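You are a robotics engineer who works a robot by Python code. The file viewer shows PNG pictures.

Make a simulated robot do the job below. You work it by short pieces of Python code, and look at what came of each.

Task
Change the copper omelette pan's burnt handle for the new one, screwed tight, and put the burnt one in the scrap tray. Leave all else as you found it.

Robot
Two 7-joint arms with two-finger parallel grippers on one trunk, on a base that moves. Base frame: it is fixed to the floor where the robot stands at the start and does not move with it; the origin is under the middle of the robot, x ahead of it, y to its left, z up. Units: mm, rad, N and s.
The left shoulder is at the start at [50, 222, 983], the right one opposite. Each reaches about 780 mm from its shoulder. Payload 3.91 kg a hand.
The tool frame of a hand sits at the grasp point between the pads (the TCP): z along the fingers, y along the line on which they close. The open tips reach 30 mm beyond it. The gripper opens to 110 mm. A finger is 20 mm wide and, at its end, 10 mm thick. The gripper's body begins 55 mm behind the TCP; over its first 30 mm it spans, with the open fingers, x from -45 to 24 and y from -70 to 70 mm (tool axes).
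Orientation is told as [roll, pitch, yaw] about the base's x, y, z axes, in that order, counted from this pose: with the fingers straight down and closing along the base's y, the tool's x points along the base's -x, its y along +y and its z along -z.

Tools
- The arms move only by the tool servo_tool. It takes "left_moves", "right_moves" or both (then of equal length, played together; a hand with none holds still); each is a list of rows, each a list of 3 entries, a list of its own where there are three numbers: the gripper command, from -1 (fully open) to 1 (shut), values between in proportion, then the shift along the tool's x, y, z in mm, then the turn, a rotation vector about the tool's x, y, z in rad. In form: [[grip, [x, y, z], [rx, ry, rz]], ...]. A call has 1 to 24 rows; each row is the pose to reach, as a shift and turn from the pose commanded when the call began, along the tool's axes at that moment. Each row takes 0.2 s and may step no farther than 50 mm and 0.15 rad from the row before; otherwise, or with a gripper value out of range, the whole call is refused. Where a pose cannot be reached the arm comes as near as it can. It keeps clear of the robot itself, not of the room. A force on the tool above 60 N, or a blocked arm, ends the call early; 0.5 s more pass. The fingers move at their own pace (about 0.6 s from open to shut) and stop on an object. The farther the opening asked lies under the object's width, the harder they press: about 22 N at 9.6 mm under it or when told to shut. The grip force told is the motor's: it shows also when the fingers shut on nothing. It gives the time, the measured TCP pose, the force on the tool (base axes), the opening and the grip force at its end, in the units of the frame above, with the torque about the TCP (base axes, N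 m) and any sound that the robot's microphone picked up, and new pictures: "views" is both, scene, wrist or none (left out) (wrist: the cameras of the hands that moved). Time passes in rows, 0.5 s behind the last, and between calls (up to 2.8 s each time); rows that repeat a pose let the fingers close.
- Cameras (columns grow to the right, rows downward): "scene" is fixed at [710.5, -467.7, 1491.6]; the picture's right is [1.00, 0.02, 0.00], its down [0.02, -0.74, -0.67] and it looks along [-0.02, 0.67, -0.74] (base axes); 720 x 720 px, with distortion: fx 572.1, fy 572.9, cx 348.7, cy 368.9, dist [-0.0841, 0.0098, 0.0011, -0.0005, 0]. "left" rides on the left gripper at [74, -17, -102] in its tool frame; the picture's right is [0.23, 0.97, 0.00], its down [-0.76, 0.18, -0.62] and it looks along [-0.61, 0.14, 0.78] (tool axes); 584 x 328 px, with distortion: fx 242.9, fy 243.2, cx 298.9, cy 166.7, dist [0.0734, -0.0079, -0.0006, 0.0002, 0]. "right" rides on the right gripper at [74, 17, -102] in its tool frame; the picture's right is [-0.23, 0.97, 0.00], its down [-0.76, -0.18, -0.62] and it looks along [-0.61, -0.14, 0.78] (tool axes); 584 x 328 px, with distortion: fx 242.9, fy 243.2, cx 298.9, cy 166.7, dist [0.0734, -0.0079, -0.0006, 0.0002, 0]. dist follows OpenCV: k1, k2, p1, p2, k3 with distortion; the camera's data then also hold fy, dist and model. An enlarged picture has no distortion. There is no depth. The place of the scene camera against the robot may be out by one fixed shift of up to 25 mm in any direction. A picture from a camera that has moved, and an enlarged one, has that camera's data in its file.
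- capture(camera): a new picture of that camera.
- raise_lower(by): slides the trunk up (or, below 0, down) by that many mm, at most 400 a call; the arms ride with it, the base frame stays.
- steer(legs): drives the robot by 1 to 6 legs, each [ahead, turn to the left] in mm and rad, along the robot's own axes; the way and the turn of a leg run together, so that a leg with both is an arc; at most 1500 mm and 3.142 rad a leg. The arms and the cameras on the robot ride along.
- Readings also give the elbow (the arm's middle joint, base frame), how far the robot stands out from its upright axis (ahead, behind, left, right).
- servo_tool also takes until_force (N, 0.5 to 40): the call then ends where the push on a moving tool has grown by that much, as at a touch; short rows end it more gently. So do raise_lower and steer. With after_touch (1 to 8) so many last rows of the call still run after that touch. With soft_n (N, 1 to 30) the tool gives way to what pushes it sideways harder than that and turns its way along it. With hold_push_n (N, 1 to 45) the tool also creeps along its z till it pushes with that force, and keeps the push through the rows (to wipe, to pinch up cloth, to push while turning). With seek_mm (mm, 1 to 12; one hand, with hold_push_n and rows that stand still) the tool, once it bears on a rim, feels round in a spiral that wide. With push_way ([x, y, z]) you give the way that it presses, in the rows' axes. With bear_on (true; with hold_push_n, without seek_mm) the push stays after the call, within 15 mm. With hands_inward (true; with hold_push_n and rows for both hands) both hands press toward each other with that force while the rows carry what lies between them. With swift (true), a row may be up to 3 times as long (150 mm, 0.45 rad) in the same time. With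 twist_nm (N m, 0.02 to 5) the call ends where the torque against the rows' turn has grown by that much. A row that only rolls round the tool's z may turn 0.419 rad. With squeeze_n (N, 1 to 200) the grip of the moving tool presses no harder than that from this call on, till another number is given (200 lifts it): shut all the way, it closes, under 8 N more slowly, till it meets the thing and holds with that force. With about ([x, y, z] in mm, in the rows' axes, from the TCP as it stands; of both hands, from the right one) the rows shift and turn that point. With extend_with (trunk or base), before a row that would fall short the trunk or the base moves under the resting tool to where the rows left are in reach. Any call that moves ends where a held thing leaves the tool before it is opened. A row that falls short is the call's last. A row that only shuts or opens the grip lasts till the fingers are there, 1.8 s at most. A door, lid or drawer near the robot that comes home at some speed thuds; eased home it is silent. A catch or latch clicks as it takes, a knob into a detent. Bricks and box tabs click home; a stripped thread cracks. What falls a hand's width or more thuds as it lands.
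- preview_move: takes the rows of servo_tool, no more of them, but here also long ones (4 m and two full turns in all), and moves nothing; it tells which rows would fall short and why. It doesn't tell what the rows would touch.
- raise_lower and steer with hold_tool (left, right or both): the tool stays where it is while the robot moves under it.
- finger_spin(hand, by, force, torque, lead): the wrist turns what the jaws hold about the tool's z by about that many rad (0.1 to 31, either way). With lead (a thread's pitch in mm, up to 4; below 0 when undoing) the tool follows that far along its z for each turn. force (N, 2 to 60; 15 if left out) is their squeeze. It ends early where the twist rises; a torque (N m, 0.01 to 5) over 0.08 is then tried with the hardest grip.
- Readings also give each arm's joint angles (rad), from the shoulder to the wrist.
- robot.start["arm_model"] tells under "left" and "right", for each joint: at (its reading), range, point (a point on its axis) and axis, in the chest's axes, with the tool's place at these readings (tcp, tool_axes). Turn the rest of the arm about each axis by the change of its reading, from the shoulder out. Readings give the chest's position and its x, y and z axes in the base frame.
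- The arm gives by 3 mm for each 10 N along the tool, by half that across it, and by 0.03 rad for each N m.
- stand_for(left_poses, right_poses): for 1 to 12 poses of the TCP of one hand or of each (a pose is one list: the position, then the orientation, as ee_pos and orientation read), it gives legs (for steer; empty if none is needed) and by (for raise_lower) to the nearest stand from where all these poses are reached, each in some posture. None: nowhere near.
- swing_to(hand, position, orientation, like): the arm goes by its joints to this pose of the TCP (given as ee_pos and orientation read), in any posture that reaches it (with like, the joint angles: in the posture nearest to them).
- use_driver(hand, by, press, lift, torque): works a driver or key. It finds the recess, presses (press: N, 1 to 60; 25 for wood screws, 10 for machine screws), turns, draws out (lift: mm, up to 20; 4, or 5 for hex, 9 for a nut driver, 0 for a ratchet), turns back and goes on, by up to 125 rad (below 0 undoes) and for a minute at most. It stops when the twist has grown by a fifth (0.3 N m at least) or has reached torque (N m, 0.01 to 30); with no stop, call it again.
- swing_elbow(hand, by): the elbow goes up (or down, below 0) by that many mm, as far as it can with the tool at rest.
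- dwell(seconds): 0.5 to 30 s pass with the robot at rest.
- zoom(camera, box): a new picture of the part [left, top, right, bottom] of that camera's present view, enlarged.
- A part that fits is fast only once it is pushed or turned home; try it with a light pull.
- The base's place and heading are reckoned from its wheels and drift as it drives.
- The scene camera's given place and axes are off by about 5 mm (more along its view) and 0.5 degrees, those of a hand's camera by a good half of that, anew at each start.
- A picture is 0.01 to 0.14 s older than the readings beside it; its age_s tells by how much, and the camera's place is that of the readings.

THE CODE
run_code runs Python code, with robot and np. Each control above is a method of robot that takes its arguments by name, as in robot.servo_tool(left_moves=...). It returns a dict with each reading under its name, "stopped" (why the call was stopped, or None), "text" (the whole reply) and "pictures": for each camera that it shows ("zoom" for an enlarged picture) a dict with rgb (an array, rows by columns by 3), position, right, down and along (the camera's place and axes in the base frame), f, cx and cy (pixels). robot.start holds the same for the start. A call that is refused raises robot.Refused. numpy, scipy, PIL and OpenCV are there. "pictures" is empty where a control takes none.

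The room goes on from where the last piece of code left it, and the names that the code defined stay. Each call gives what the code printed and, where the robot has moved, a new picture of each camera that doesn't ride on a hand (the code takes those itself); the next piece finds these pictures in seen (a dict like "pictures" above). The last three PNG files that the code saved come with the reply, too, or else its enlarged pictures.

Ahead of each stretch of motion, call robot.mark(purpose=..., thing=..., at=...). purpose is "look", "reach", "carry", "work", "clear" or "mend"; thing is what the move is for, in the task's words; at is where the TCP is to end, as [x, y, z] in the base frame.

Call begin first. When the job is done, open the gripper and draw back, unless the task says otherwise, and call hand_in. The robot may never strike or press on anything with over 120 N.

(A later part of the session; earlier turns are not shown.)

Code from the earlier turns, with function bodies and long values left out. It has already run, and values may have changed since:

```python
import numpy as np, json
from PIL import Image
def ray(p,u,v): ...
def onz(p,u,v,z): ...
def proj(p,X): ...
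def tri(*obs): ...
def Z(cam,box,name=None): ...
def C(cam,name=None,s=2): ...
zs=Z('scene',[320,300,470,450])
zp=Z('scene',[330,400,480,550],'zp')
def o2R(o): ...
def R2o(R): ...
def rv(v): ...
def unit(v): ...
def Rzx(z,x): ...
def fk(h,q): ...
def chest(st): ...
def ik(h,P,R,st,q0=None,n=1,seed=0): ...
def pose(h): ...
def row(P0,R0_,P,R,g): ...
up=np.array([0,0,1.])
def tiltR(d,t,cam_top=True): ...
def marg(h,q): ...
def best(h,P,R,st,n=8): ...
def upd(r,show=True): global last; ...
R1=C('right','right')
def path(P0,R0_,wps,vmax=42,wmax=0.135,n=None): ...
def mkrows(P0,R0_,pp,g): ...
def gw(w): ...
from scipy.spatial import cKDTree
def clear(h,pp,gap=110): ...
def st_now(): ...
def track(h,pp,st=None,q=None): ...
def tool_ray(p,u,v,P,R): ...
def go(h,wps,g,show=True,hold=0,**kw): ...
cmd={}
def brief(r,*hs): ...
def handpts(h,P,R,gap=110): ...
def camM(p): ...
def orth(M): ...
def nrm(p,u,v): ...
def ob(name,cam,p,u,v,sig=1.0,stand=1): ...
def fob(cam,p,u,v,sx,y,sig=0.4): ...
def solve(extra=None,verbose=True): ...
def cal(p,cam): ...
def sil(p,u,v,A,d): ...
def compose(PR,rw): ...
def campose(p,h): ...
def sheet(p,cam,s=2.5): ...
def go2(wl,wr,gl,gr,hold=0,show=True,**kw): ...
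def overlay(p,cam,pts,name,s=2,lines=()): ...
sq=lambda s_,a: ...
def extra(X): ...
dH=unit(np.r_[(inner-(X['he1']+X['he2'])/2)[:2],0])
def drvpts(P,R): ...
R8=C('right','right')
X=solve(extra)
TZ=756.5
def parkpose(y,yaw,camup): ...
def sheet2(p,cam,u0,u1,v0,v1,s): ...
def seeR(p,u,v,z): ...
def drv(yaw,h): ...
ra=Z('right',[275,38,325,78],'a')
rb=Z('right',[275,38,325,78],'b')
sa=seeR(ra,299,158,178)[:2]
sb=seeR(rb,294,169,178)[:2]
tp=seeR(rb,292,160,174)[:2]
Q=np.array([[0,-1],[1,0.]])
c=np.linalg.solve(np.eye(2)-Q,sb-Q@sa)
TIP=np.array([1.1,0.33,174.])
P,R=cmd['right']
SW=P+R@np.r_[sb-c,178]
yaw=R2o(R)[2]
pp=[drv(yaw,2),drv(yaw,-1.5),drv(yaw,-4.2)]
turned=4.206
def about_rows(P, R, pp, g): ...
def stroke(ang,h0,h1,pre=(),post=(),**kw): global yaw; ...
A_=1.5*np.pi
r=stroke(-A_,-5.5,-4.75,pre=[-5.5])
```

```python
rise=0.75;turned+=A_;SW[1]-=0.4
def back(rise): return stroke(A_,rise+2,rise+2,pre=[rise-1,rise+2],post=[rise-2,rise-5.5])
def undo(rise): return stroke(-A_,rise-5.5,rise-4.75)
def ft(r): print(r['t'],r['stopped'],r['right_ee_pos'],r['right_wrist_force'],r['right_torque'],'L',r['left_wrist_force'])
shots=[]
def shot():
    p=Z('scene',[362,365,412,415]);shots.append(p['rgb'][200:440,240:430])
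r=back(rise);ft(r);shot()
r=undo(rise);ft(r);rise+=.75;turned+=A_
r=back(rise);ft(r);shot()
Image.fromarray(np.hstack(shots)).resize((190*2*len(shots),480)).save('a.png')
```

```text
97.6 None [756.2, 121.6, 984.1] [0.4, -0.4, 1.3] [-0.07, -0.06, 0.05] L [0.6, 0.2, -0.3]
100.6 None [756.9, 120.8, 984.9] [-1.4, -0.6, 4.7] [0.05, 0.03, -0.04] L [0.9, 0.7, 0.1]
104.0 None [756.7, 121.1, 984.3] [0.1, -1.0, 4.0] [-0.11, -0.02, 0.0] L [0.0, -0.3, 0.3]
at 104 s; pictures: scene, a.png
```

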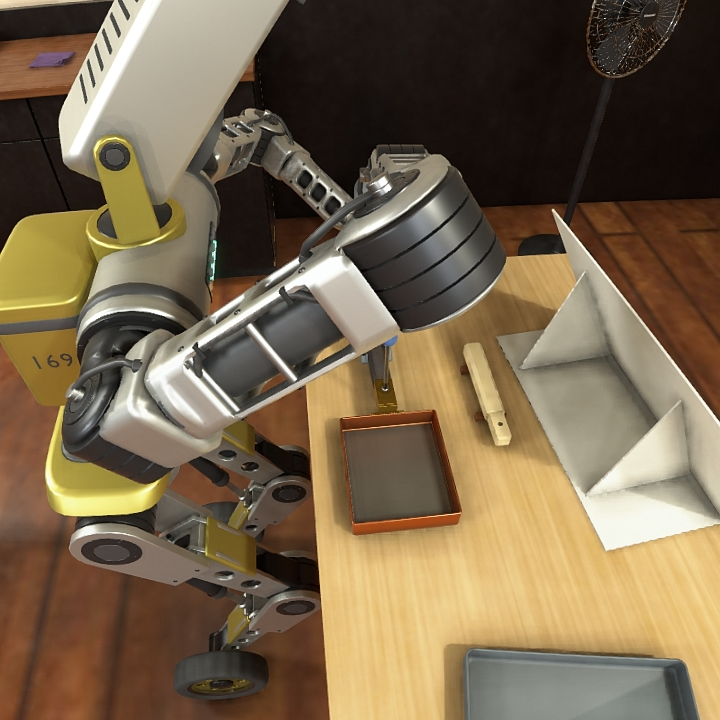

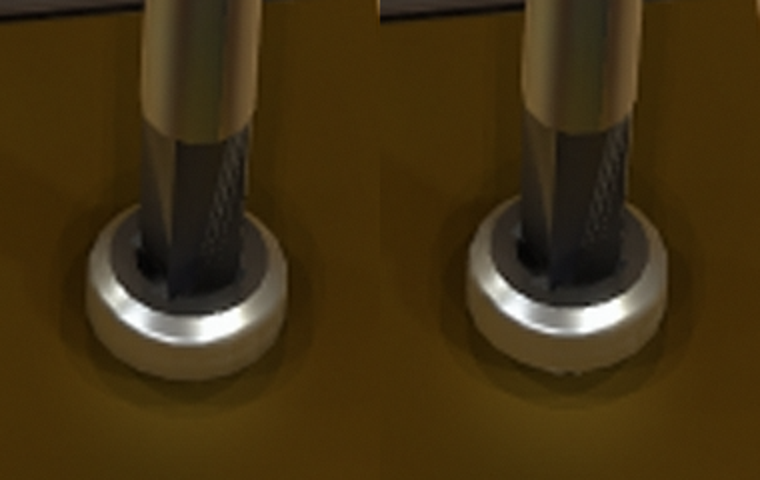

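```python
shots=shots[-1:]
for i in range(9):
    r=undo(rise);ft(r)
    if r['stopped'] or abs(r['right_wrist_force'][2])>12 or np.hypot(*r['right_torque'][:2])>0.6: break
    rise+=.75;turned+=A_
    if i==8: break
    r=back(rise);ft(r)
    if i%2: shot()
    if r['stopped'] or r['right_wrist_force'][2]>9: break
print(rise,turned/2/np.pi)
Image.fromarray(np.hstack(shots)).save('a.png')
rc=Z('right',[255,25,345,85],'b');l11=Z('left',[265,0,365,56],'c')
```

```text
106.9 None [757.6, 123.1, 987.1] [-0.8, -0.3, 5.8] [-0.15, 0.16, -0.01] L [1.0, -0.3, -0.4]
110.3 None [755.5, 120.3, 986.3] [-1.1, 0.0, 2.3] [-0.03, 0.09, -0.01] L [-0.8, 0.3, -0.2]
113.3 None [757.8, 120.4, 985.9] [-0.3, -0.5, 3.5] [0.07, 0.13, -0.04] L [0.7, 0.7, -0.3]
116.8 None [755.7, 121.0, 986.9] [0.8, -1.1, 5.0] [-0.06, 0.03, 0.01] L [0.2, 0.2, 0.7]
119.7 None [757.9, 122.5, 987.0] [-0.1, -0.7, 1.6] [-0.02, 0.03, 0.0] L [0.0, -0.1, 0.1]
123.1 None [754.7, 120.0, 986.9] [-0.9, -0.2, 3.8] [-0.04, 0.03, -0.02] L [0.3, 0.0, 0.3]
125.9 None [758.0, 121.1, 987.6] [-0.5, 0.5, 1.8] [-0.01, 0.04, -0.01] L [0.1, -0.7, 0.4]
129.4 None [755.9, 120.5, 986.8] [-0.2, 0.3, 0.1] [0.0, 0.03, 0.0] L [-0.8, -1.1, -0.3]
132.2 None [757.8, 121.4, 986.7] [-0.4, 1.2, -0.4] [0.0, 0.09, -0.02] L [0.6, 0.3, -0.1]
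135.7 None [753.4, 121.1, 989.0] [-0.1, -0.6, -1.1] [-0.03, -0.03, 0.01] L [0.6, 1.2, 0.4]
138.6 None [757.0, 121.5, 987.8] [0.6, -1.0, 1.6] [-0.01, -0.02, 0.0] L [0.3, -0.1, 0.4]
142.0 None [755.2, 121.3, 988.3] [0.6, -0.2, -0.9] [0.01, -0.02, 0.0] L [-0.3, 0.0, 0.3]
144.9 None [757.7, 119.8, 990.0] [-0.6, 0.1, -0.5] [-0.01, 0.03, -0.01] L [-0.5, 1.4, -0.7]
148.3 None [755.7, 120.4, 990.9] [-0.3, 0.2, -0.4] [-0.01, 0.01, -0.03] L [0.1, -0.1, -0.4]
151.2 None [757.3, 121.0, 989.6] [-0.9, 0.0, -1.3] [0.01, -0.03, 0.01] L [0.5, -0.5, -0.5]
154.9 None [755.9, 122.2, 989.9] [-0.2, -0.4, -0.7] [0.02, -0.01, -0.01] L [-0.2, 0.8, -0.2]
157.8 None [757.8, 121.3, 990.7] [0.6, 0.3, -0.5] [-0.04, -0.01, 0.01] L [-0.9, 0.2, -0.7]
8.25 8.91940569064451
at 158 s; pictures: scene, a.png, b.png, c.png
```

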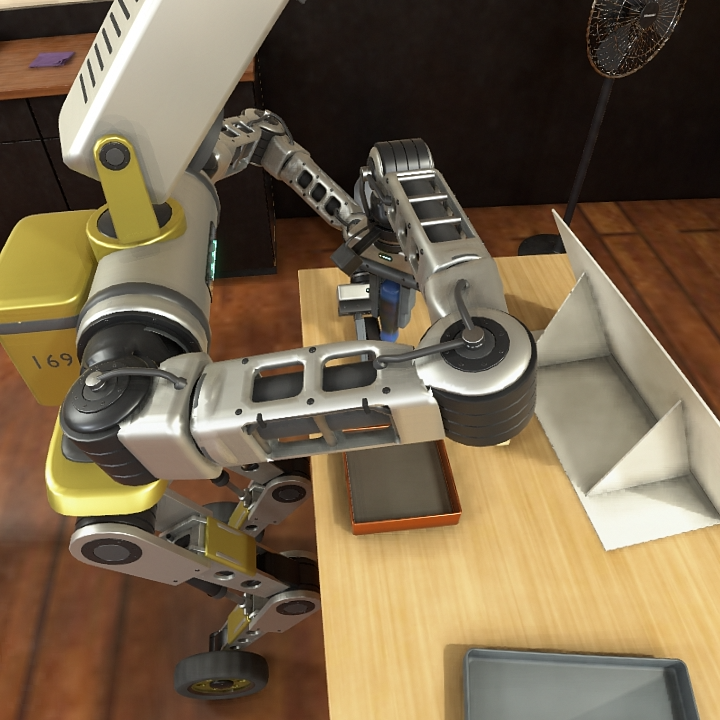

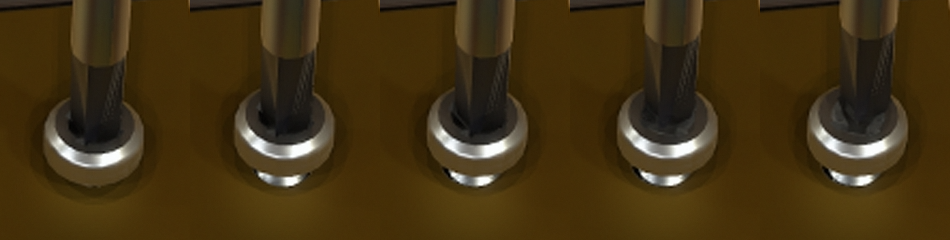

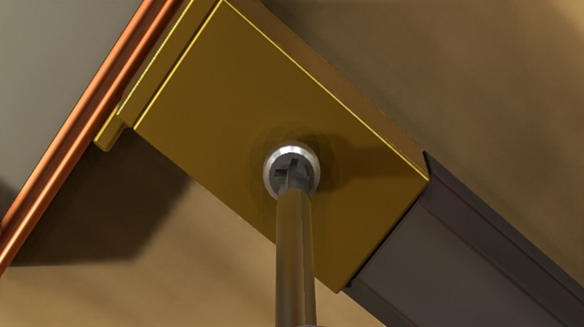

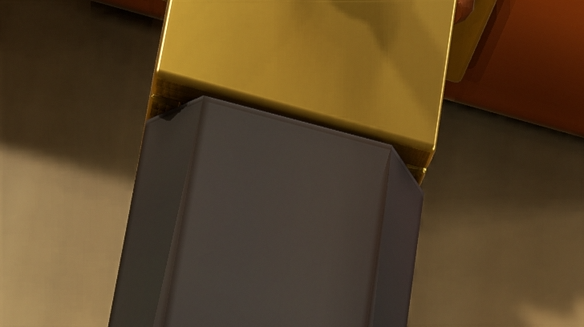

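```python
np.set_printoptions(precision=1)
zpc=cal(zp,'scene');R8c=cal(R8,'right');R1c=cal(R1,'right')
print(tri((zpc,628,540),(R8c,346/2-.25,263/2-.25),(R1c,250,89)))
print(tri((zpc,106,590),(R8c,194/2-.25,37/2-.25)))
# near wall: top edge over the foot line
f1=onz(zpc,130,642,TZ);f2=onz(zpc,600,596,TZ);n_=unit(np.cross(f2-f1,up));print(f1,f2)
for u,v in [(130,591),(600,545)]:
    o,w=ray(zpc,u,v);print(o+w*((f1-o)@n_)/(w@n_))
for zr in (789,792):
    print(zr,[onz(zpc,u,v,zr) for u,v in [(130,588),(600,542),(622,515),(503,70)]])
z1=Z('scene',[420,490,475,545],'a');R11=C('right','right')
```

```text
(array([855.7, -76.3, 787.8]), [1.2, 1.6, 1.1])
(array([710.6, -94. , 788.9]), [1.0, 1.0])
[716.6 -93.6 756.5] [853.  -76.7 756.5]
[716.3 -93.6 787.7]
[848.6 -77.2 788.1]
789 [array([716.3, -93.4, 789. ]), array([848.5, -76.8, 789. ]), array([855.6, -68.2, 789. ]), array([835. ,  90.3, 789. ])]
792 [array([716.2, -94.9, 792. ]), array([847.9, -78.4, 792. ]), array([855. , -69.9, 792. ]), array([834.5,  88. , 792. ])]
at 158 s; pictures: a.png, right.png
```

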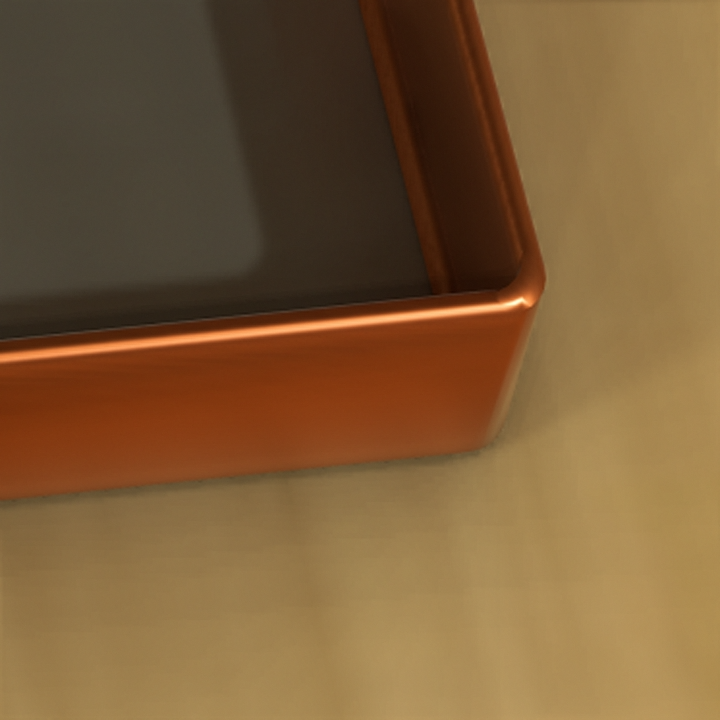

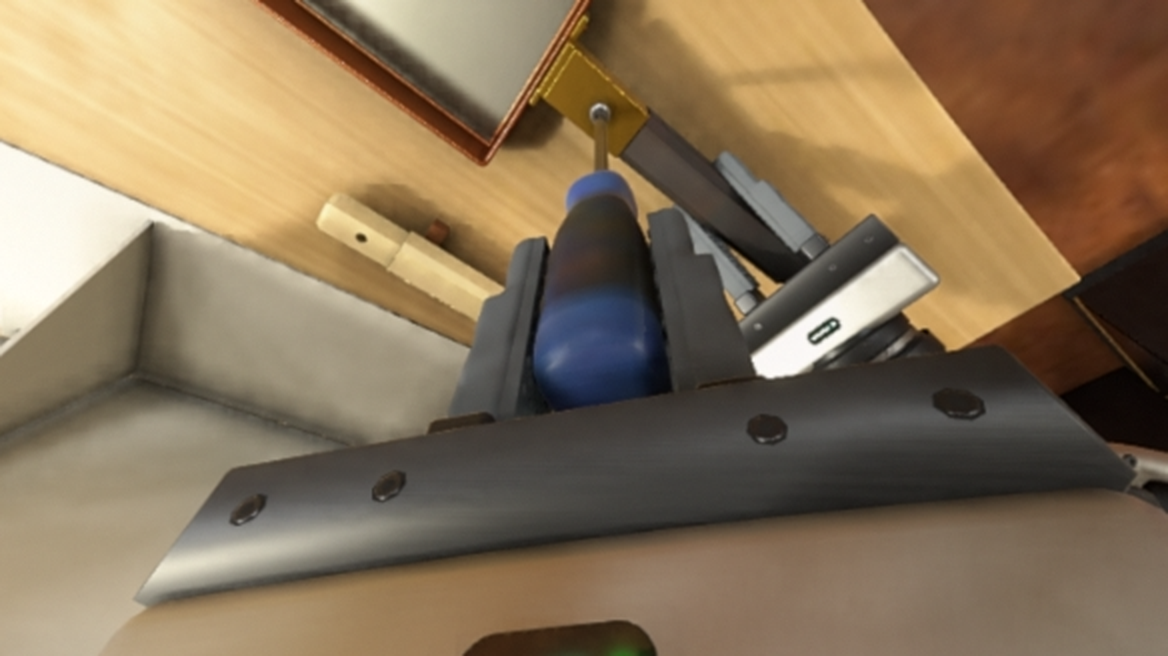

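```python
np.set_printoptions(precision=2)
SE=np.array([855.5,-74.8,788.5]);ey=-dH.copy();ey=unit([-.128,.992,0]);ex=np.cross(ey,up)
phi=np.radians(35);dh=ey*np.cos(phi)+ex*np.sin(phi)
span=127;tl=np.arctan((15.2-3+0.6)/span)
zD=dh*np.cos(tl)-up*np.sin(tl);xD=unit(np.cross(ex,zD));xD*=np.sign(xD[2]);RP=Rzx(zD,xD)
Hs=SE-ex*span*np.sin(phi)+up*15.2     # driver's axis over the near rim
PP=Hs-zD*9;print(PP,PP+RP@TIP,R2o(RP))
def Rblend(yaw_,tilt):
    return rv(np.cross(dh,up)*tilt)@o2R([0,0,yaw_])
P,R=cmd['right'];y0=R2o(R)[2]
tipw=P+R@TIP;tipe=PP+RP@TIP
yend=np.arctan2(dh[1],dh[0])-np.pi
def wp(tp,R_): return (tp-R_@TIP,R_)
wps=[wp(tipw+up*18,Rblend(y0-0.15,0.0)),wp(np.array([775,105,850.]),Rblend(y0+(yend-y0)*.35,.40)),wp(np.array([825,75,845.]),Rblend(y0+(yend-y0)*.7,.98)),wp(tipe+up*16,RP)]
pp=path(P,R,wps,wmax=0.147);print(len(pp))
for (a,b),t in list(zip(pp,track('right',pp)))[::3]: print(a.round(),(a+b@TIP).round(),t)
print(track('right',pp+[(PP,RP)])[-1],'lowest',handpts('right',PP,RP,50)[:,2].min())
WPARK=wps
rows=mkrows(P,R,pp,1)
print(robot.preview_move(right_moves=rows[:24])['text'])
print(robot.preview_move(right_moves=mkrows(P,R,pp[1::2]+[pp[-1],(PP,RP)],1))['text'])
```

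```text
[779.1  -92.05 804.6 ] [859.71  61.28 788.27] [ 0.61  1.45 -1.44]
24
[ 757.  122. 1002.] [756. 121. 828.] (np.float64(0.0), [1.83, 0.22, -1.49, 1.86, -1.29, 1.62, -2.3], [803.0, -162.0, 1171.0])
[ 754.  105. 1009.] [757. 131. 837.] (np.float64(0.0), [1.85, 0.36, -1.47, 2.02, -1.31, 1.5, -1.88], [799.0, -206.0, 1173.0])
[ 746.   63. 1010.] [766. 115. 845.] (np.float64(0.0), [1.85, 0.61, -1.45, 2.27, -1.41, 1.37, -1.45], [780.0, -275.0, 1167.0])
[ 745.   25. 1007.] [776. 104. 854.] (np.float64(0.0), [1.8, 0.89, -1.43, 2.46, -1.51, 1.23, -1.13], [742.0, -345.0, 1143.0])
[750. -14. 984.] [790.  95. 854.] (np.float64(19.8), [2.18, 1.18, -2.03, 2.5, -1.44, 0.77, -1.12], [663.0, -408.0, 1160.0])
[757. -47. 950.] [817.  79. 847.] (np.float64(31.2), [1.88, 1.52, -2.04, 2.5, -1.5, 0.54, -1.17], [591.0, -446.0, 1095.0])
[764. -69. 910.] [830.  75. 838.] (np.float64(4.4), [1.49, 1.67, -2.03, 2.5, -1.27, 0.15, -1.41], [545.0, -454.0, 1086.0])
[773. -86. 854.] [847.  68. 819.] (np.float64(15.7), [1.73, 1.6, -2.56, 2.27, 0.51, 0.37, -2.99], [563.0, -451.0, 1078.0])
(np.float64(0.0), [-0.32, 1.26, -0.59, 2.05, 0.4, 0.5, -2.91], [538.0, -437.0, 992.0]) lowest 764.7151995262782
right hand would fall short: row 12, 13, 14, 15, 16, 17, 18, 19, 20, 21 (row 12: joint 4 at its end (1 is at the shoulder); short by 16.0 mm and 0.14 rad; another posture of the arm reaches the last pose; with extend_with the robot looks for a place from which the rows are in reach)
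right hand would fall short: row 6, 7, 8, 9, 10, 11 (row 6: joint 4 at its end (1 is at the shoulder); short by 15.0 mm and 0.14 rad; another posture of the arm reaches the last pose; with extend_with the robot looks for a place from which the rows are in reach)
at 158 s; pictures: scene
```

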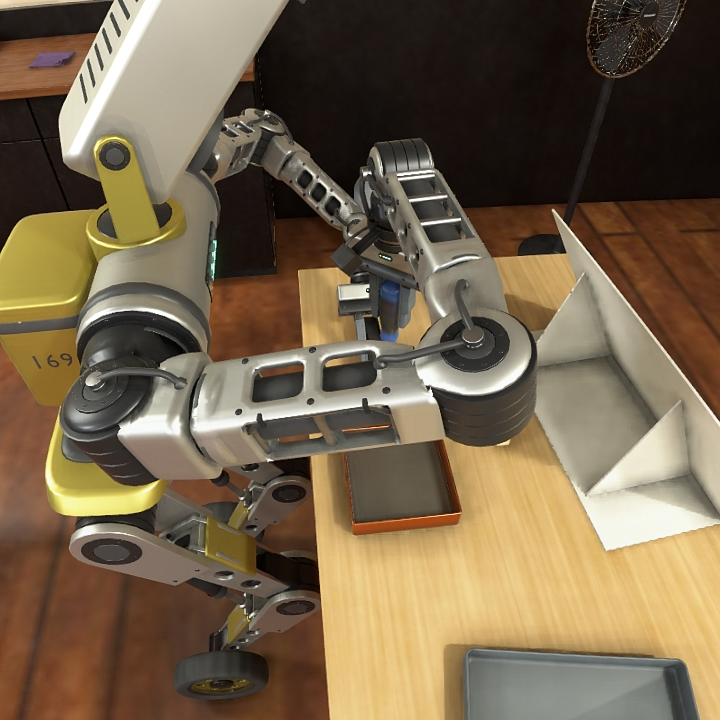

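```python
def parkgeom(phi_deg,span=127):
    phi=np.radians(phi_deg);dh=ey*np.cos(phi)+ex*np.sin(phi);tl=np.arctan((15.2-3+0.6)/span)
    zD=dh*np.cos(tl)-up*np.sin(tl);xD=unit(np.cross(ex,zD));xD*=np.sign(xD[2]);RP=Rzx(zD,xD)
    Hs=SE-ex*span*np.sin(phi)+up*15.2
    return Hs-zD*9,RP,dh
def Rb(az,yaw_,tilt):
    d=np.array([np.cos(az),np.sin(az),0]);return rv(np.cross(d,up)*tilt)@o2R([0,0,yaw_])
P,R=cmd['right']
for phd in (30,35):
    PP,RP,dh=parkgeom(phd);az=np.arctan2(dh[1],dh[0]);yend=az-np.pi
    wps=[(P+up*18,Rb(1.7,y0-0.2,0)),wp(np.array([790,105,850.]),Rb(1.7,y0+(yend-y0)*.35,.42)),wp(np.array([830,80,845.]),Rb(1.52,y0+(yend-y0)*.70,1.0)),(PP+up*16,RP)]
    pp=path(P,R,wps,wmax=0.147);print(phd,len(pp),PP)
    for (a,b),t in list(zip(pp,track('right',pp)))[::3]: print(a.round(),(a+b@TIP).round(),t)
    print(track('right',pp+[(PP,RP)])[-1])
    print(robot.preview_move(right_moves=mkrows(P,R,pp[1::2]+[pp[-1],(PP,RP)],1))['text'])
```

```text
30 23 [789.07 -91.19 804.6 ]
[757. 122. 999.] [756. 121. 825.] (np.float64(0.0), [1.83, 0.22, -1.5, 1.86, -1.29, 1.62, -2.3], [804.0, -162.0, 1170.0])
[ 766.  107. 1008.] [755. 128. 836.] (np.float64(0.0), [1.82, 0.36, -1.48, 1.92, -1.25, 1.52, -1.98], [801.0, -203.0, 1166.0])
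[ 791.   57. 1009.] [777. 112. 844.] (np.float64(0.0), [1.76, 0.65, -1.45, 2.04, -1.25, 1.39, -1.77], [780.0, -286.0, 1143.0])
[ 806.   14. 1005.] [791. 101. 856.] (np.float64(0.0), [1.68, 0.92, -1.43, 2.11, -1.19, 1.24, -1.62], [739.0, -353.0, 1118.0])
[817. -29. 982.] [803.  90. 856.] (np.float64(0.0), [1.54, 1.18, -1.44, 2.14, -1.07, 1.05, -1.58], [683.0, -404.0, 1092.0])
[823. -62. 947.] [824.  81. 847.] (np.float64(0.0), [1.37, 1.38, -1.5, 2.15, -0.91, 0.8, -1.6], [629.0, -432.0, 1080.0])
[816. -80. 901.] [843.  81. 840.] (np.float64(0.0), [1.12, 1.49, -1.57, 2.15, -0.41, 0.52, -2.02], [596.0, -444.0, 1074.0])
[794. -91. 834.] [854.  71. 812.] (np.float64(0.0), [0.71, 1.43, -1.58, 2.06, 0.53, 0.57, -2.92], [595.0, -441.0, 1048.0])
(np.float64(0.0), [0.44, 1.36, -1.39, 1.99, 0.59, 0.63, -2.99], [593.0, -436.0, 1021.0])
every row is in reach
35 23 [779.1  -92.05 804.6 ]
[757. 122. 999.] [756. 121. 825.] (np.float64(0.0), [1.83, 0.22, -1.5, 1.86, -1.29, 1.62, -2.3], [804.0, -162.0, 1170.0])
[ 766.  107. 1008.] [755. 128. 836.] (np.float64(0.0), [1.82, 0.36, -1.48, 1.92, -1.25, 1.52, -1.97], [801.0, -203.0, 1166.0])
[ 791.   58. 1009.] [777. 112. 844.] (np.float64(0.0), [1.77, 0.65, -1.45, 2.03, -1.24, 1.39, -1.75], [780.0, -286.0, 1144.0])
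[ 806.   15. 1005.] [791. 102. 855.] (np.float64(0.0), [1.69, 0.92, -1.43, 2.11, -1.19, 1.24, -1.59], [740.0, -352.0, 1119.0])
[817. -28. 983.] [802.  91. 856.] (np.float64(0.0), [1.55, 1.18, -1.44, 2.14, -1.07, 1.05, -1.54], [684.0, -403.0, 1093.0])
[822. -61. 947.] [824.  81. 848.] (np.float64(0.0), [1.38, 1.38, -1.5, 2.15, -0.92, 0.8, -1.55], [630.0, -432.0, 1081.0])
[814. -80. 902.] [847.  79. 840.] (np.float64(0.0), [1.13, 1.51, -1.59, 2.18, -0.41, 0.47, -1.99], [591.0, -445.0, 1077.0])
[786. -91. 834.] [858.  65. 812.] (np.float64(0.0), [-0.05, 1.42, -0.83, 2.13, 0.55, 0.49, -2.99], [566.0, -445.0, 1034.0])
(np.float64(0.0), [-0.26, 1.29, -0.66, 2.05, 0.47, 0.51, -2.97], [545.0, -438.0, 997.0])
every row is in reach
at 158 s; pictures: scene
```

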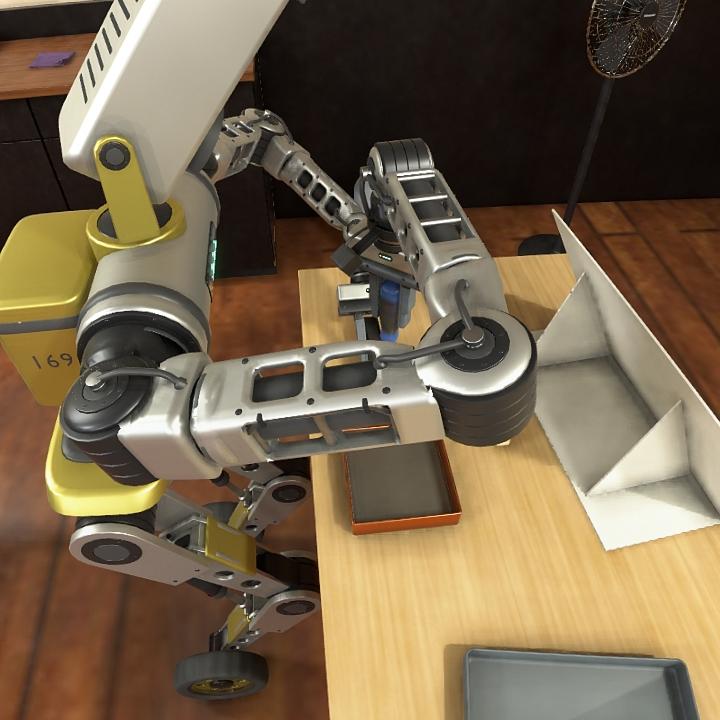

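```python
PP,RP,dh=parkgeom(30);az=np.arctan2(dh[1],dh[0]);yend=az-np.pi
WPARK=[(P+up*18,Rb(1.7,y0-0.2,0)),wp(np.array([790,105,850.]),Rb(1.7,y0+(yend-y0)*.35,.42)),wp(np.array([830,80,845.]),Rb(1.52,y0+(yend-y0)*.70,1.0)),(PP+up*14,RP)]
pp=path(P,R,WPARK,wmax=0.147);rows=mkrows(P,R,pp,1);print(len(rows),robot.preview_move(right_moves=rows)['text'])
robot.mark(purpose='carry',thing='screwdriver',at=PP.tolist())
r=upd(robot.servo_tool(right_moves=rows),False);cmd['right']=pp[-1];brief(r,'right')
R12=C('right','right');s12=Z('scene',[330,360,510,600],'a');s12b=Z('scene',[362,365,412,415],'b')
```

```text
23 every row is in reach
t 162.7 stopped None
right [788.6, -91.3, 820.2] [0.518, 1.451, -1.449] F [-0.9, -0.7, -0.4] T [-0.08, 0.01, -0.01] gap 28.8 gf 22.2 q [0.593, 1.4, -1.539, 2.039, 0.648, 0.616, -3.025] el [594.5, -437.6, 1035.5]
{"right joints allow a turn about the tool's z of": [6.283, 0.0]}
at 163 s; pictures: scene, right.png, a.png, b.png
```

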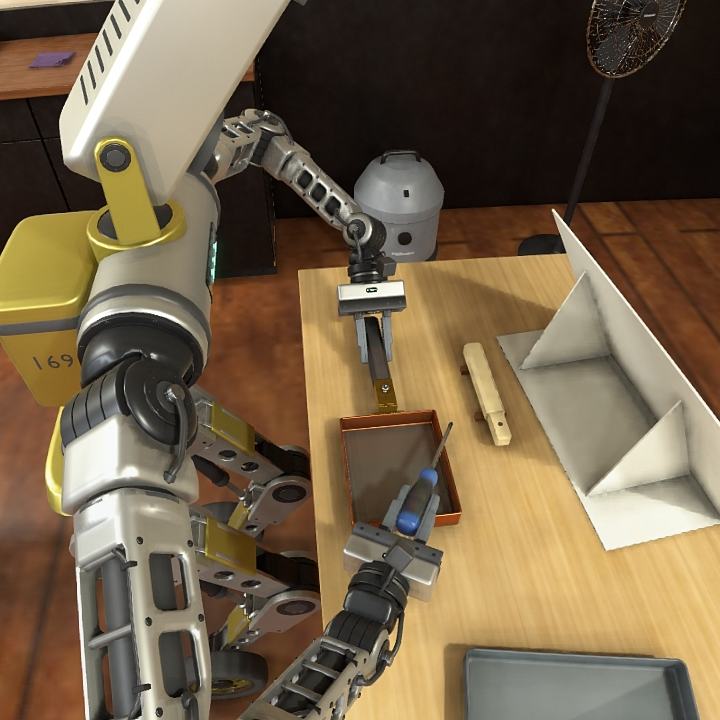

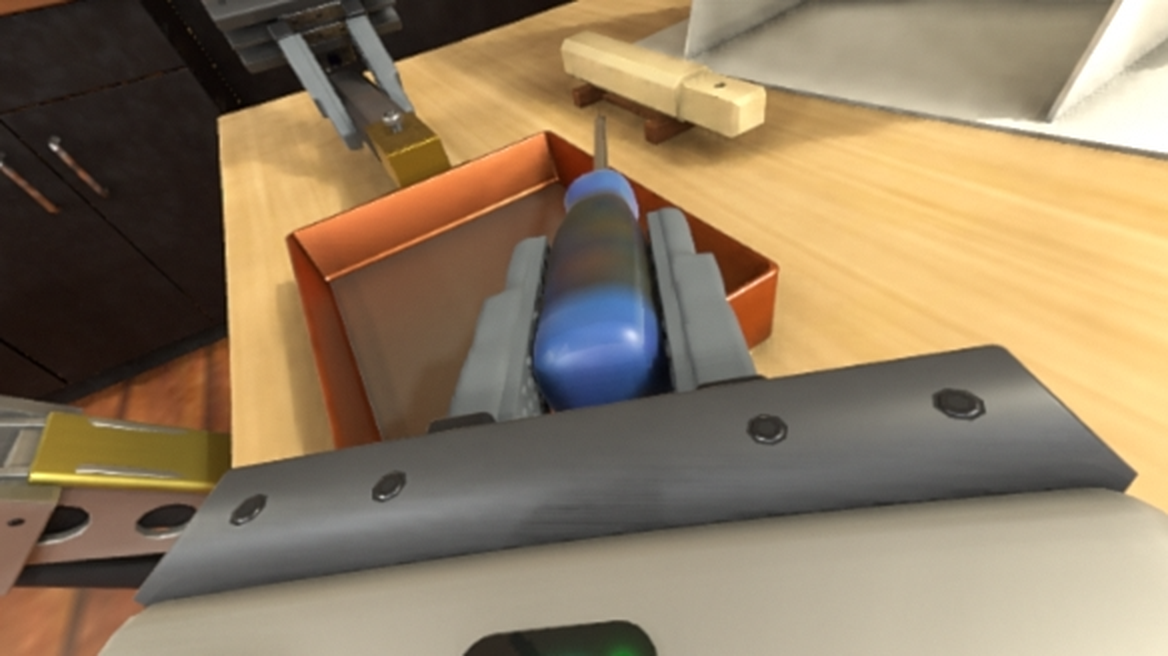

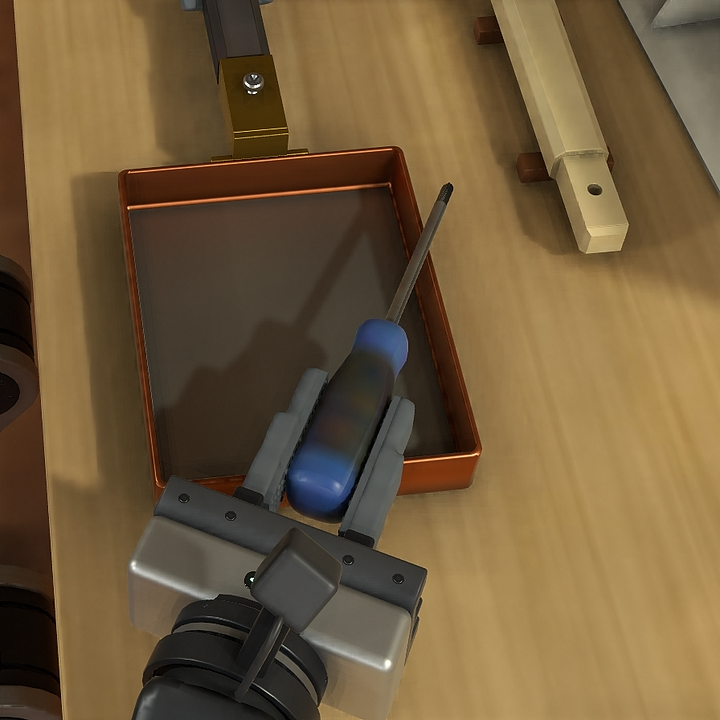

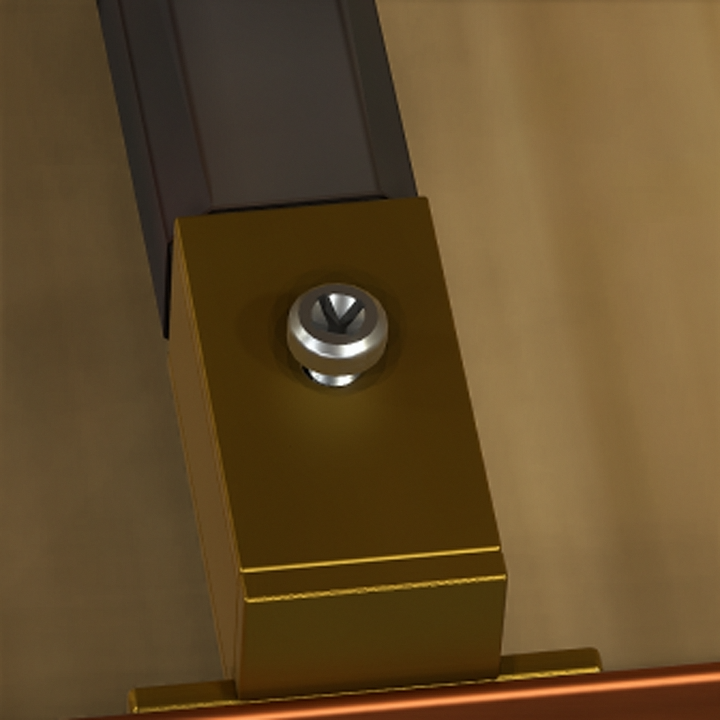

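```python
r12a=Z('right',[150,25,250,100],'a');r12b=Z('right',[270,8,400,81],'b')
P,R=cmd['right']
pp=[(PP+up*h,RP) for h in (8,4,1,-1.5,-4)]
r=upd(robot.servo_tool(right_moves=mkrows(P,R,pp,1),until_force=2.5),False);brief(r,'right','left')
s13=Z('scene',[380,410,480,550],'c')
```

```text
t 163.9 stopped stopped in row 3 (right hand): the force on the tool changed by as much as was asked; the commanded pose now lies on the row's line, as far along as the tool got
right [789.1, -90.8, 811.8] [0.547, 1.46, -1.42] F [0.1, -1.9, 2.0] T [-0.02, 0.03, 0.01] gap 28.8 gf 22.2 q [0.567, 1.379, -1.527, 2.007, 0.637, 0.639, -3.025] el [597.8, -434.9, 1028.3]
left [741.9, 223.4, 806.9] [-0.003, 0.874, 1.708] F [-0.4, 0.8, 0.1] T [-0.02, 0.0, 0.02] gap 29.2 gf 22.1 q [0.841, 1.164, -1.351, 2.107, -1.311, 0.695, -1.026] el [523.8, 559.7, 1004.2]
{"right joints allow a turn about the tool's z of": [6.283, 0.0], 'stopped in row 3 (right hand)': "the force on the tool changed by as much as was asked; the commanded pose now lies on the row's line, as far along as the tool got"}
at 164 s; pictures: scene, a.png, b.png, c.png
```

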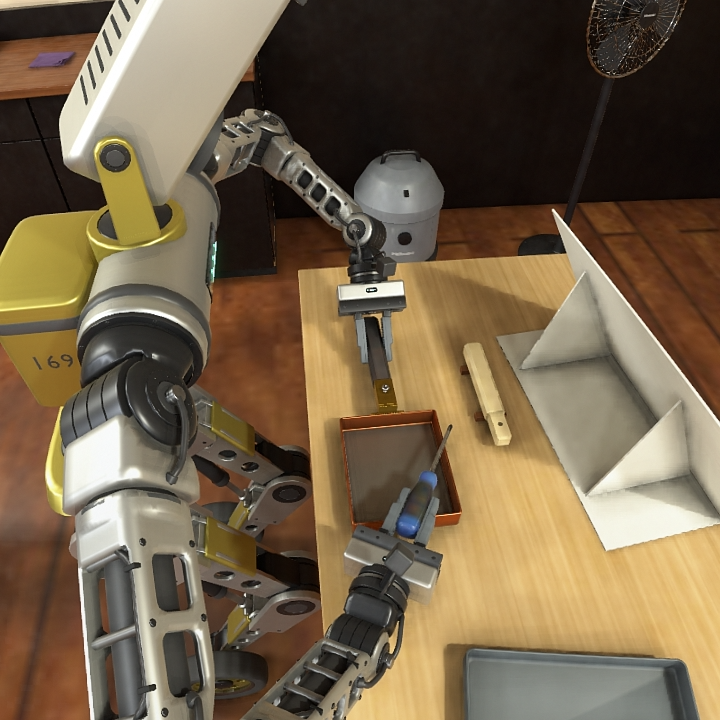

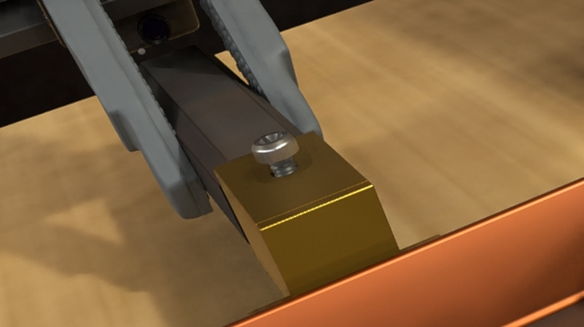

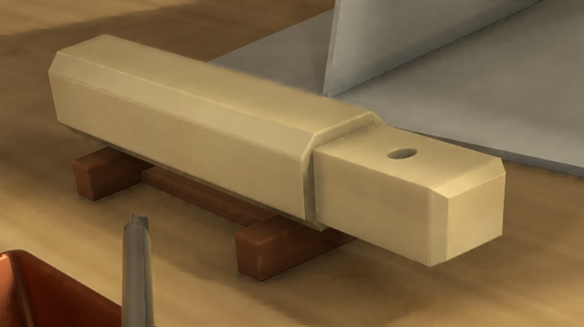

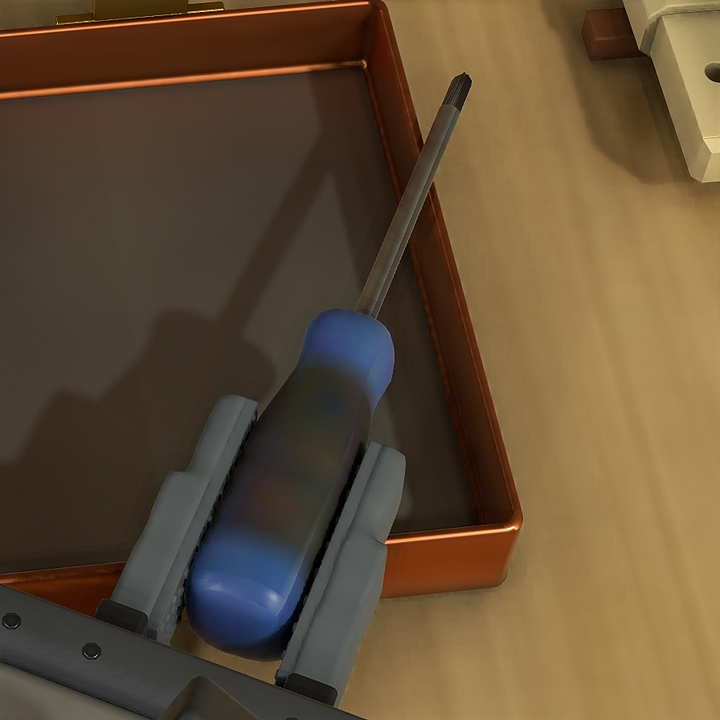

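```python
r13=C('right');r13a=Z('right',[260,45,400,135],'a');s13b=Z('scene',[415,415,465,465],'b')
R12c=cal(R12,'right')
print(tri((zpc,628,538),(R12c,776/2-.25,265/2-.25)),tri((zpc,497,47),(R12c,548/2-.25,132/2-.25)),tri((zpc,53,85),(R12c,290/2-.25,236/2-.25)))
Pr,Rr=campose(r13,'right');print(Pr,Rr.T@up*100,RP.T@up*100,Pr+Rr@TIP)
print(campose(R12,'right')[0],campose(r13a,'right')[0])
```

```text
(array([855.71, -76.46, 791.84]), [0.5, 0.5]) (array([833.6 ,  98.16, 790.91]), [0.1, 0.1]) (array([689.43,  79.34, 791.44]), [0.5, 0.5])
[789.52 -92.78 811.16] [99.39  5.52 -9.56] [ 99.33   5.75 -10.03] [856.51  67.05 795.63]
[788.59 -90.88 818.83] [789.52 -92.78 811.16]
at 164 s; pictures: a.png, b.png
```

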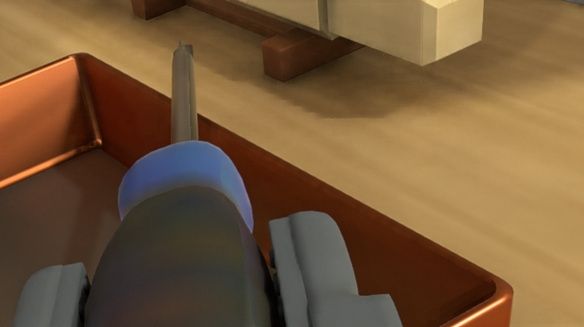

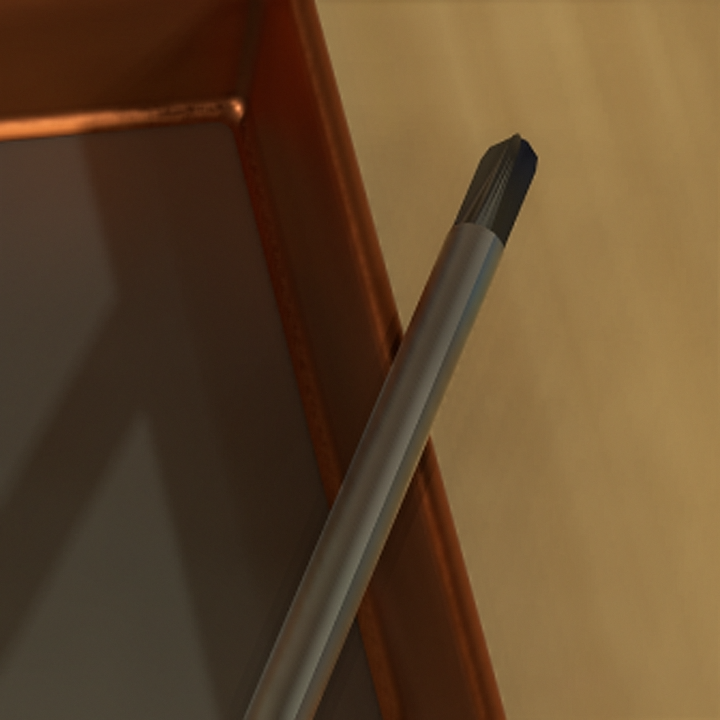

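```python
Pm,Rm=pose('right');P=(Pm+Pr)/2;R=Rr
P2=P+up*0.2;R2=R@rv([0,-0.026,0]);print((P2+R2@TIP)-(P+R@TIP))
rows=[row(P,R,P2,R2,1),row(P,R,P2,R2,1),row(P,R,P2,R2,gw(44))]
robot.mark(purpose='clear',thing='screwdriver',at=P2.tolist())
r=upd(robot.servo_tool(right_moves=rows),False);cmd['right']=(P2,R2);brief(r,'right')
PARK=(P2.copy(),R2.copy())
R14=C('right','right');s14=Z('scene',[380,410,480,550],'c')
```

```text
[ 0.05 -0.52 -4.29]
t 164.8 stopped None
right [789.8, -91.6, 812.1] [0.429, 1.437, -1.537] F [-0.4, -0.4, -0.1] T [0.02, -0.01, 0.0] gap 44.3 gf 0.1 q [0.576, 1.391, -1.525, 2.023, 0.628, 0.604, -3.009] el [596.7, -435.2, 1035.2]
{'left_mean force': [0.16, -0.6, 0.11], 'right_mean force': [0.36, -0.02, 0.28], "right joints allow a turn about the tool's z of": [6.283, 0.0]}
at 165 s; pictures: scene, right.png, c.png
```

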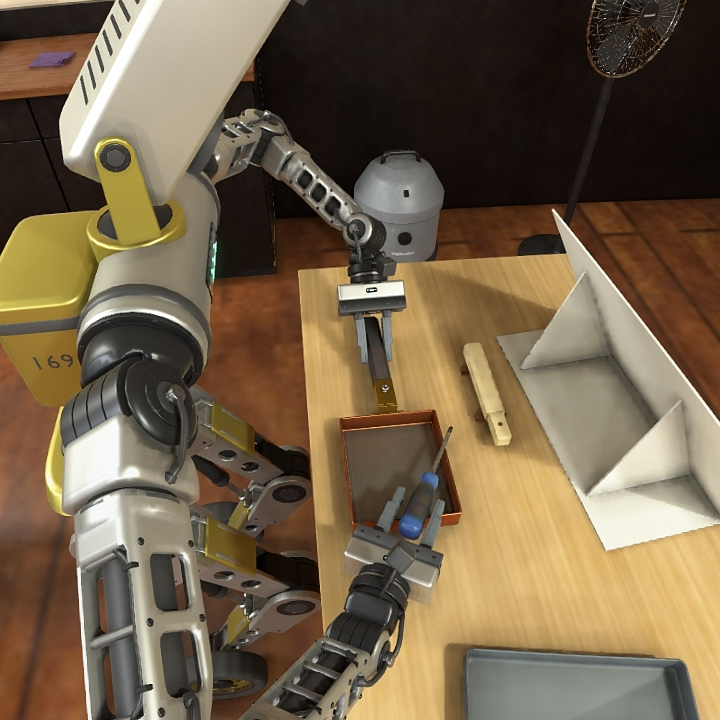

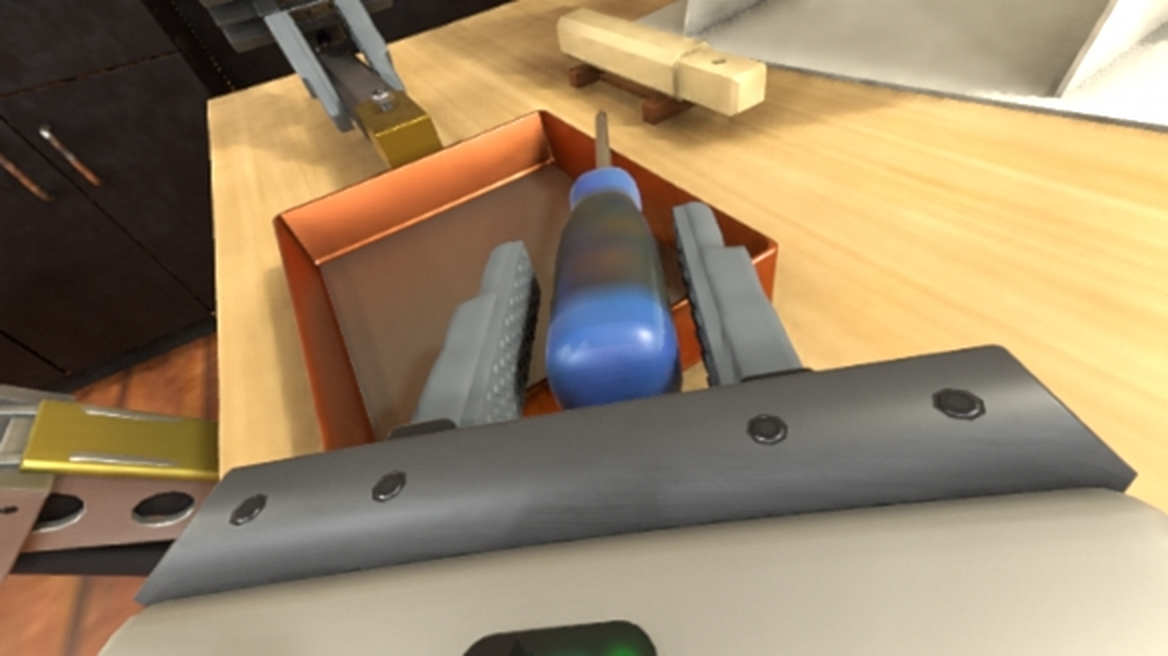

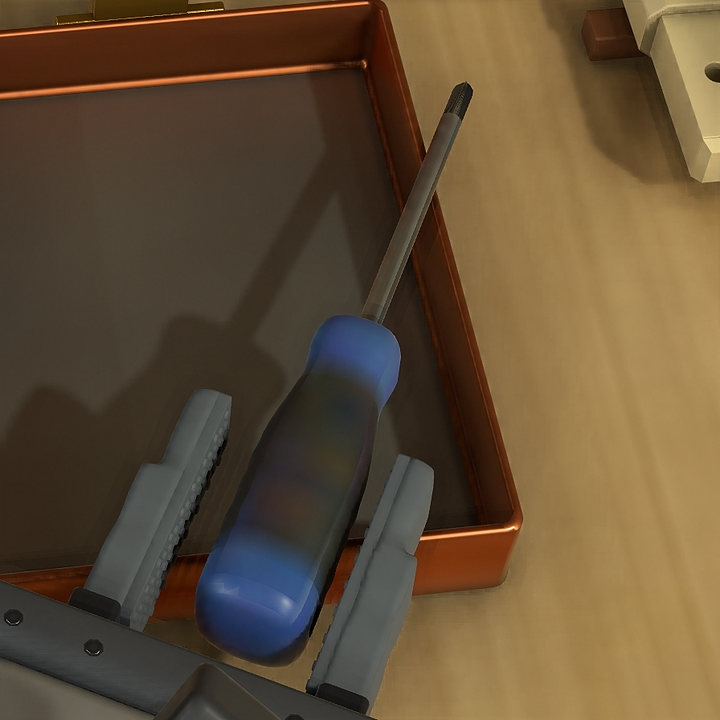

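```python
s14b=Z('scene',[380,410,480,550]);print('driver moved?',np.abs(s14b['rgb'].astype(int)-s14['rgb']).mean())
yS=np.arctan2(ex[1],ex[0])-np.pi
RS=o2R([0,0,yS]);preG=np.array([756.4,121.5,860.])
P,R=cmd['right']
wps=[(P+up*42,R),(np.array([800,-10,900.]),Rb(1.5,-2.4,0.85)),(np.array([765,105,885.]),Rb(1.6,-2.9,0.15)),(preG,RS)]
pp=path(P,R,wps,wmax=0.14);print(len(pp))
Lpts=cKDTree(handpts('left',*cmd['left'],30))
print([int(Lpts.query(handpts('right',*a,44))[0].min()) for a in pp])
g=[gw(44)]*4+list(np.linspace(gw(44),gw(24),len(pp)-4))
rows=mkrows(P,R,pp,g);pv=robot.preview_move(right_moves=rows)['text'];print(pv)
if 'every' in pv:
    robot.mark(purpose='reach',thing='handle screw',at=[756.4,121.5,841])
    r=upd(robot.servo_tool(right_moves=rows),False);cmd['right']=pp[-1];brief(r,'right')
    R15=C('right','right');r15=Z('right',[240,55,370,145],'a');l15=Z('left',[265,0,365,56],'b')
```

```text
driver moved? 0.798792438271605
17
[247, 250, 249, 243, 235, 225, 214, 202, 190, 173, 154, 135, 116, 99, 83, 63, 50]
every row is in reach
t 169.3 stopped None
right [755.9, 122.6, 860.0] [0.006, 0.002, -3.017] F [0.9, 0.4, 0.4] T [0.0, -0.02, -0.02] gap 24.4 gf 0.1 q [1.44, 0.213, -1.593, 1.909, -1.709, 1.573, 1.712] el [810.2, -159.6, 1056.9]
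{"right joints allow a turn about the tool's z of": [1.396, -4.712]}
at 169 s; pictures: scene, right.png, a.png, b.png
```

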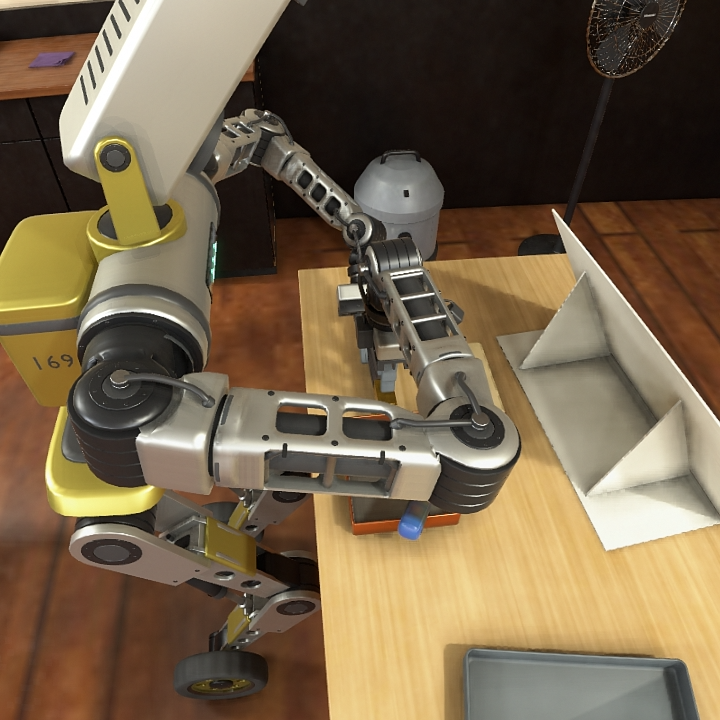

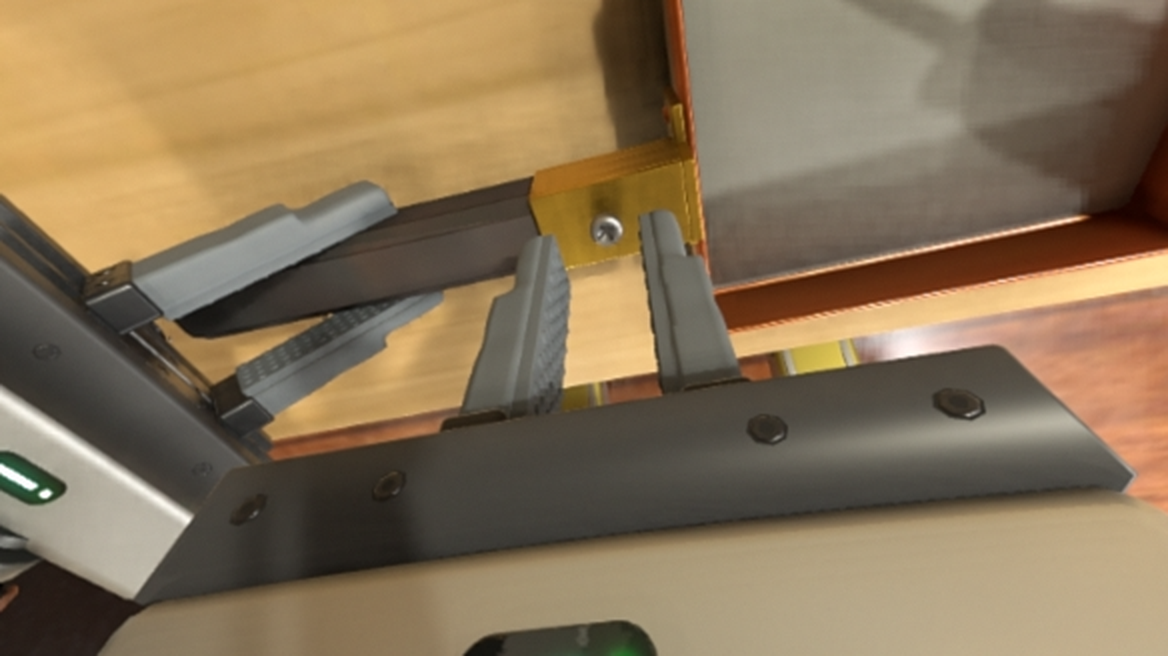

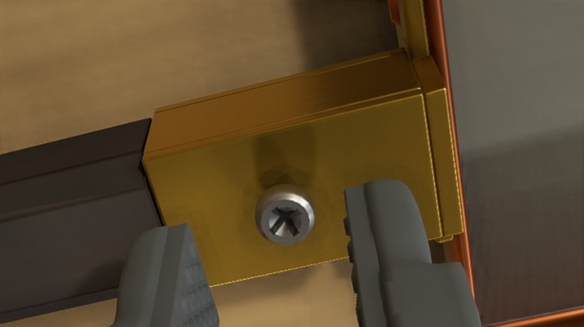

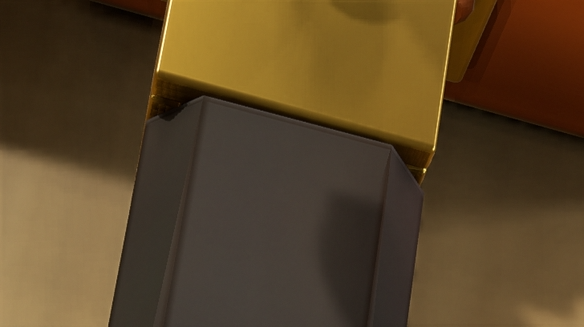

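```python
for z in (49,51,53):
    q=[seeR(r15,u,v,z) for u,v in [(143,158),(421,94),(441,238)]]
    print(z,np.linalg.norm(q[0]-q[1]),np.linalg.norm(q[1]-q[2]),'screw',seeR(r15,286,221,z-7.5),'mid inner',(q[1]+q[2])/2)
print(np.linalg.norm(X['sock_o2']-X['sock_i2']),np.linalg.norm(X['sock_i']-X['sock_i2']))
print('fingers',seeR(r15,187,226,30),seeR(r15,344,188,30),campose(r15,'right')[0])
c12=cal(r12a,'right');print(tri((c12,273,141),(cal(s12b,'scene'),338,313),(cal(r15,'right'),286,221)))
print(tri((c12,372,184),(cal(zs,'scene'),370,501)),tri((c12,258,228),(cal(zs,'scene'),282,511)))
```

```text
49 49.21297511678783 27.824645750705837 screw [-0.07  1.51 41.5 ] mid inner [-0.09 28.23 49.  ]
51 49.86168822076012 28.19142325743115 screw [-1.06  1.32 43.5 ] mid inner [-1.03 28.4  51.  ]
53 50.51040132473241 28.55820076415647 screw [-2.06  1.13 45.5 ] mid inner [-1.97 28.57 53.  ]
50.51724886259162 28.095630795962613
fingers [  8.53 -13.23  30.  ] [ 9.08 12.77 30.  ] [754.81 122.08 860.56]
(array([756.48, 120.22, 818.19]), [1.4, 0.7, 1.8])
(array([774.82,  93.32, 809.  ]), [0.1, 0.1]) (array([746.81,  88.11, 809.78]), [0.1, 0.1])
at 169 s; pictures: none, as the robot has not moved
```

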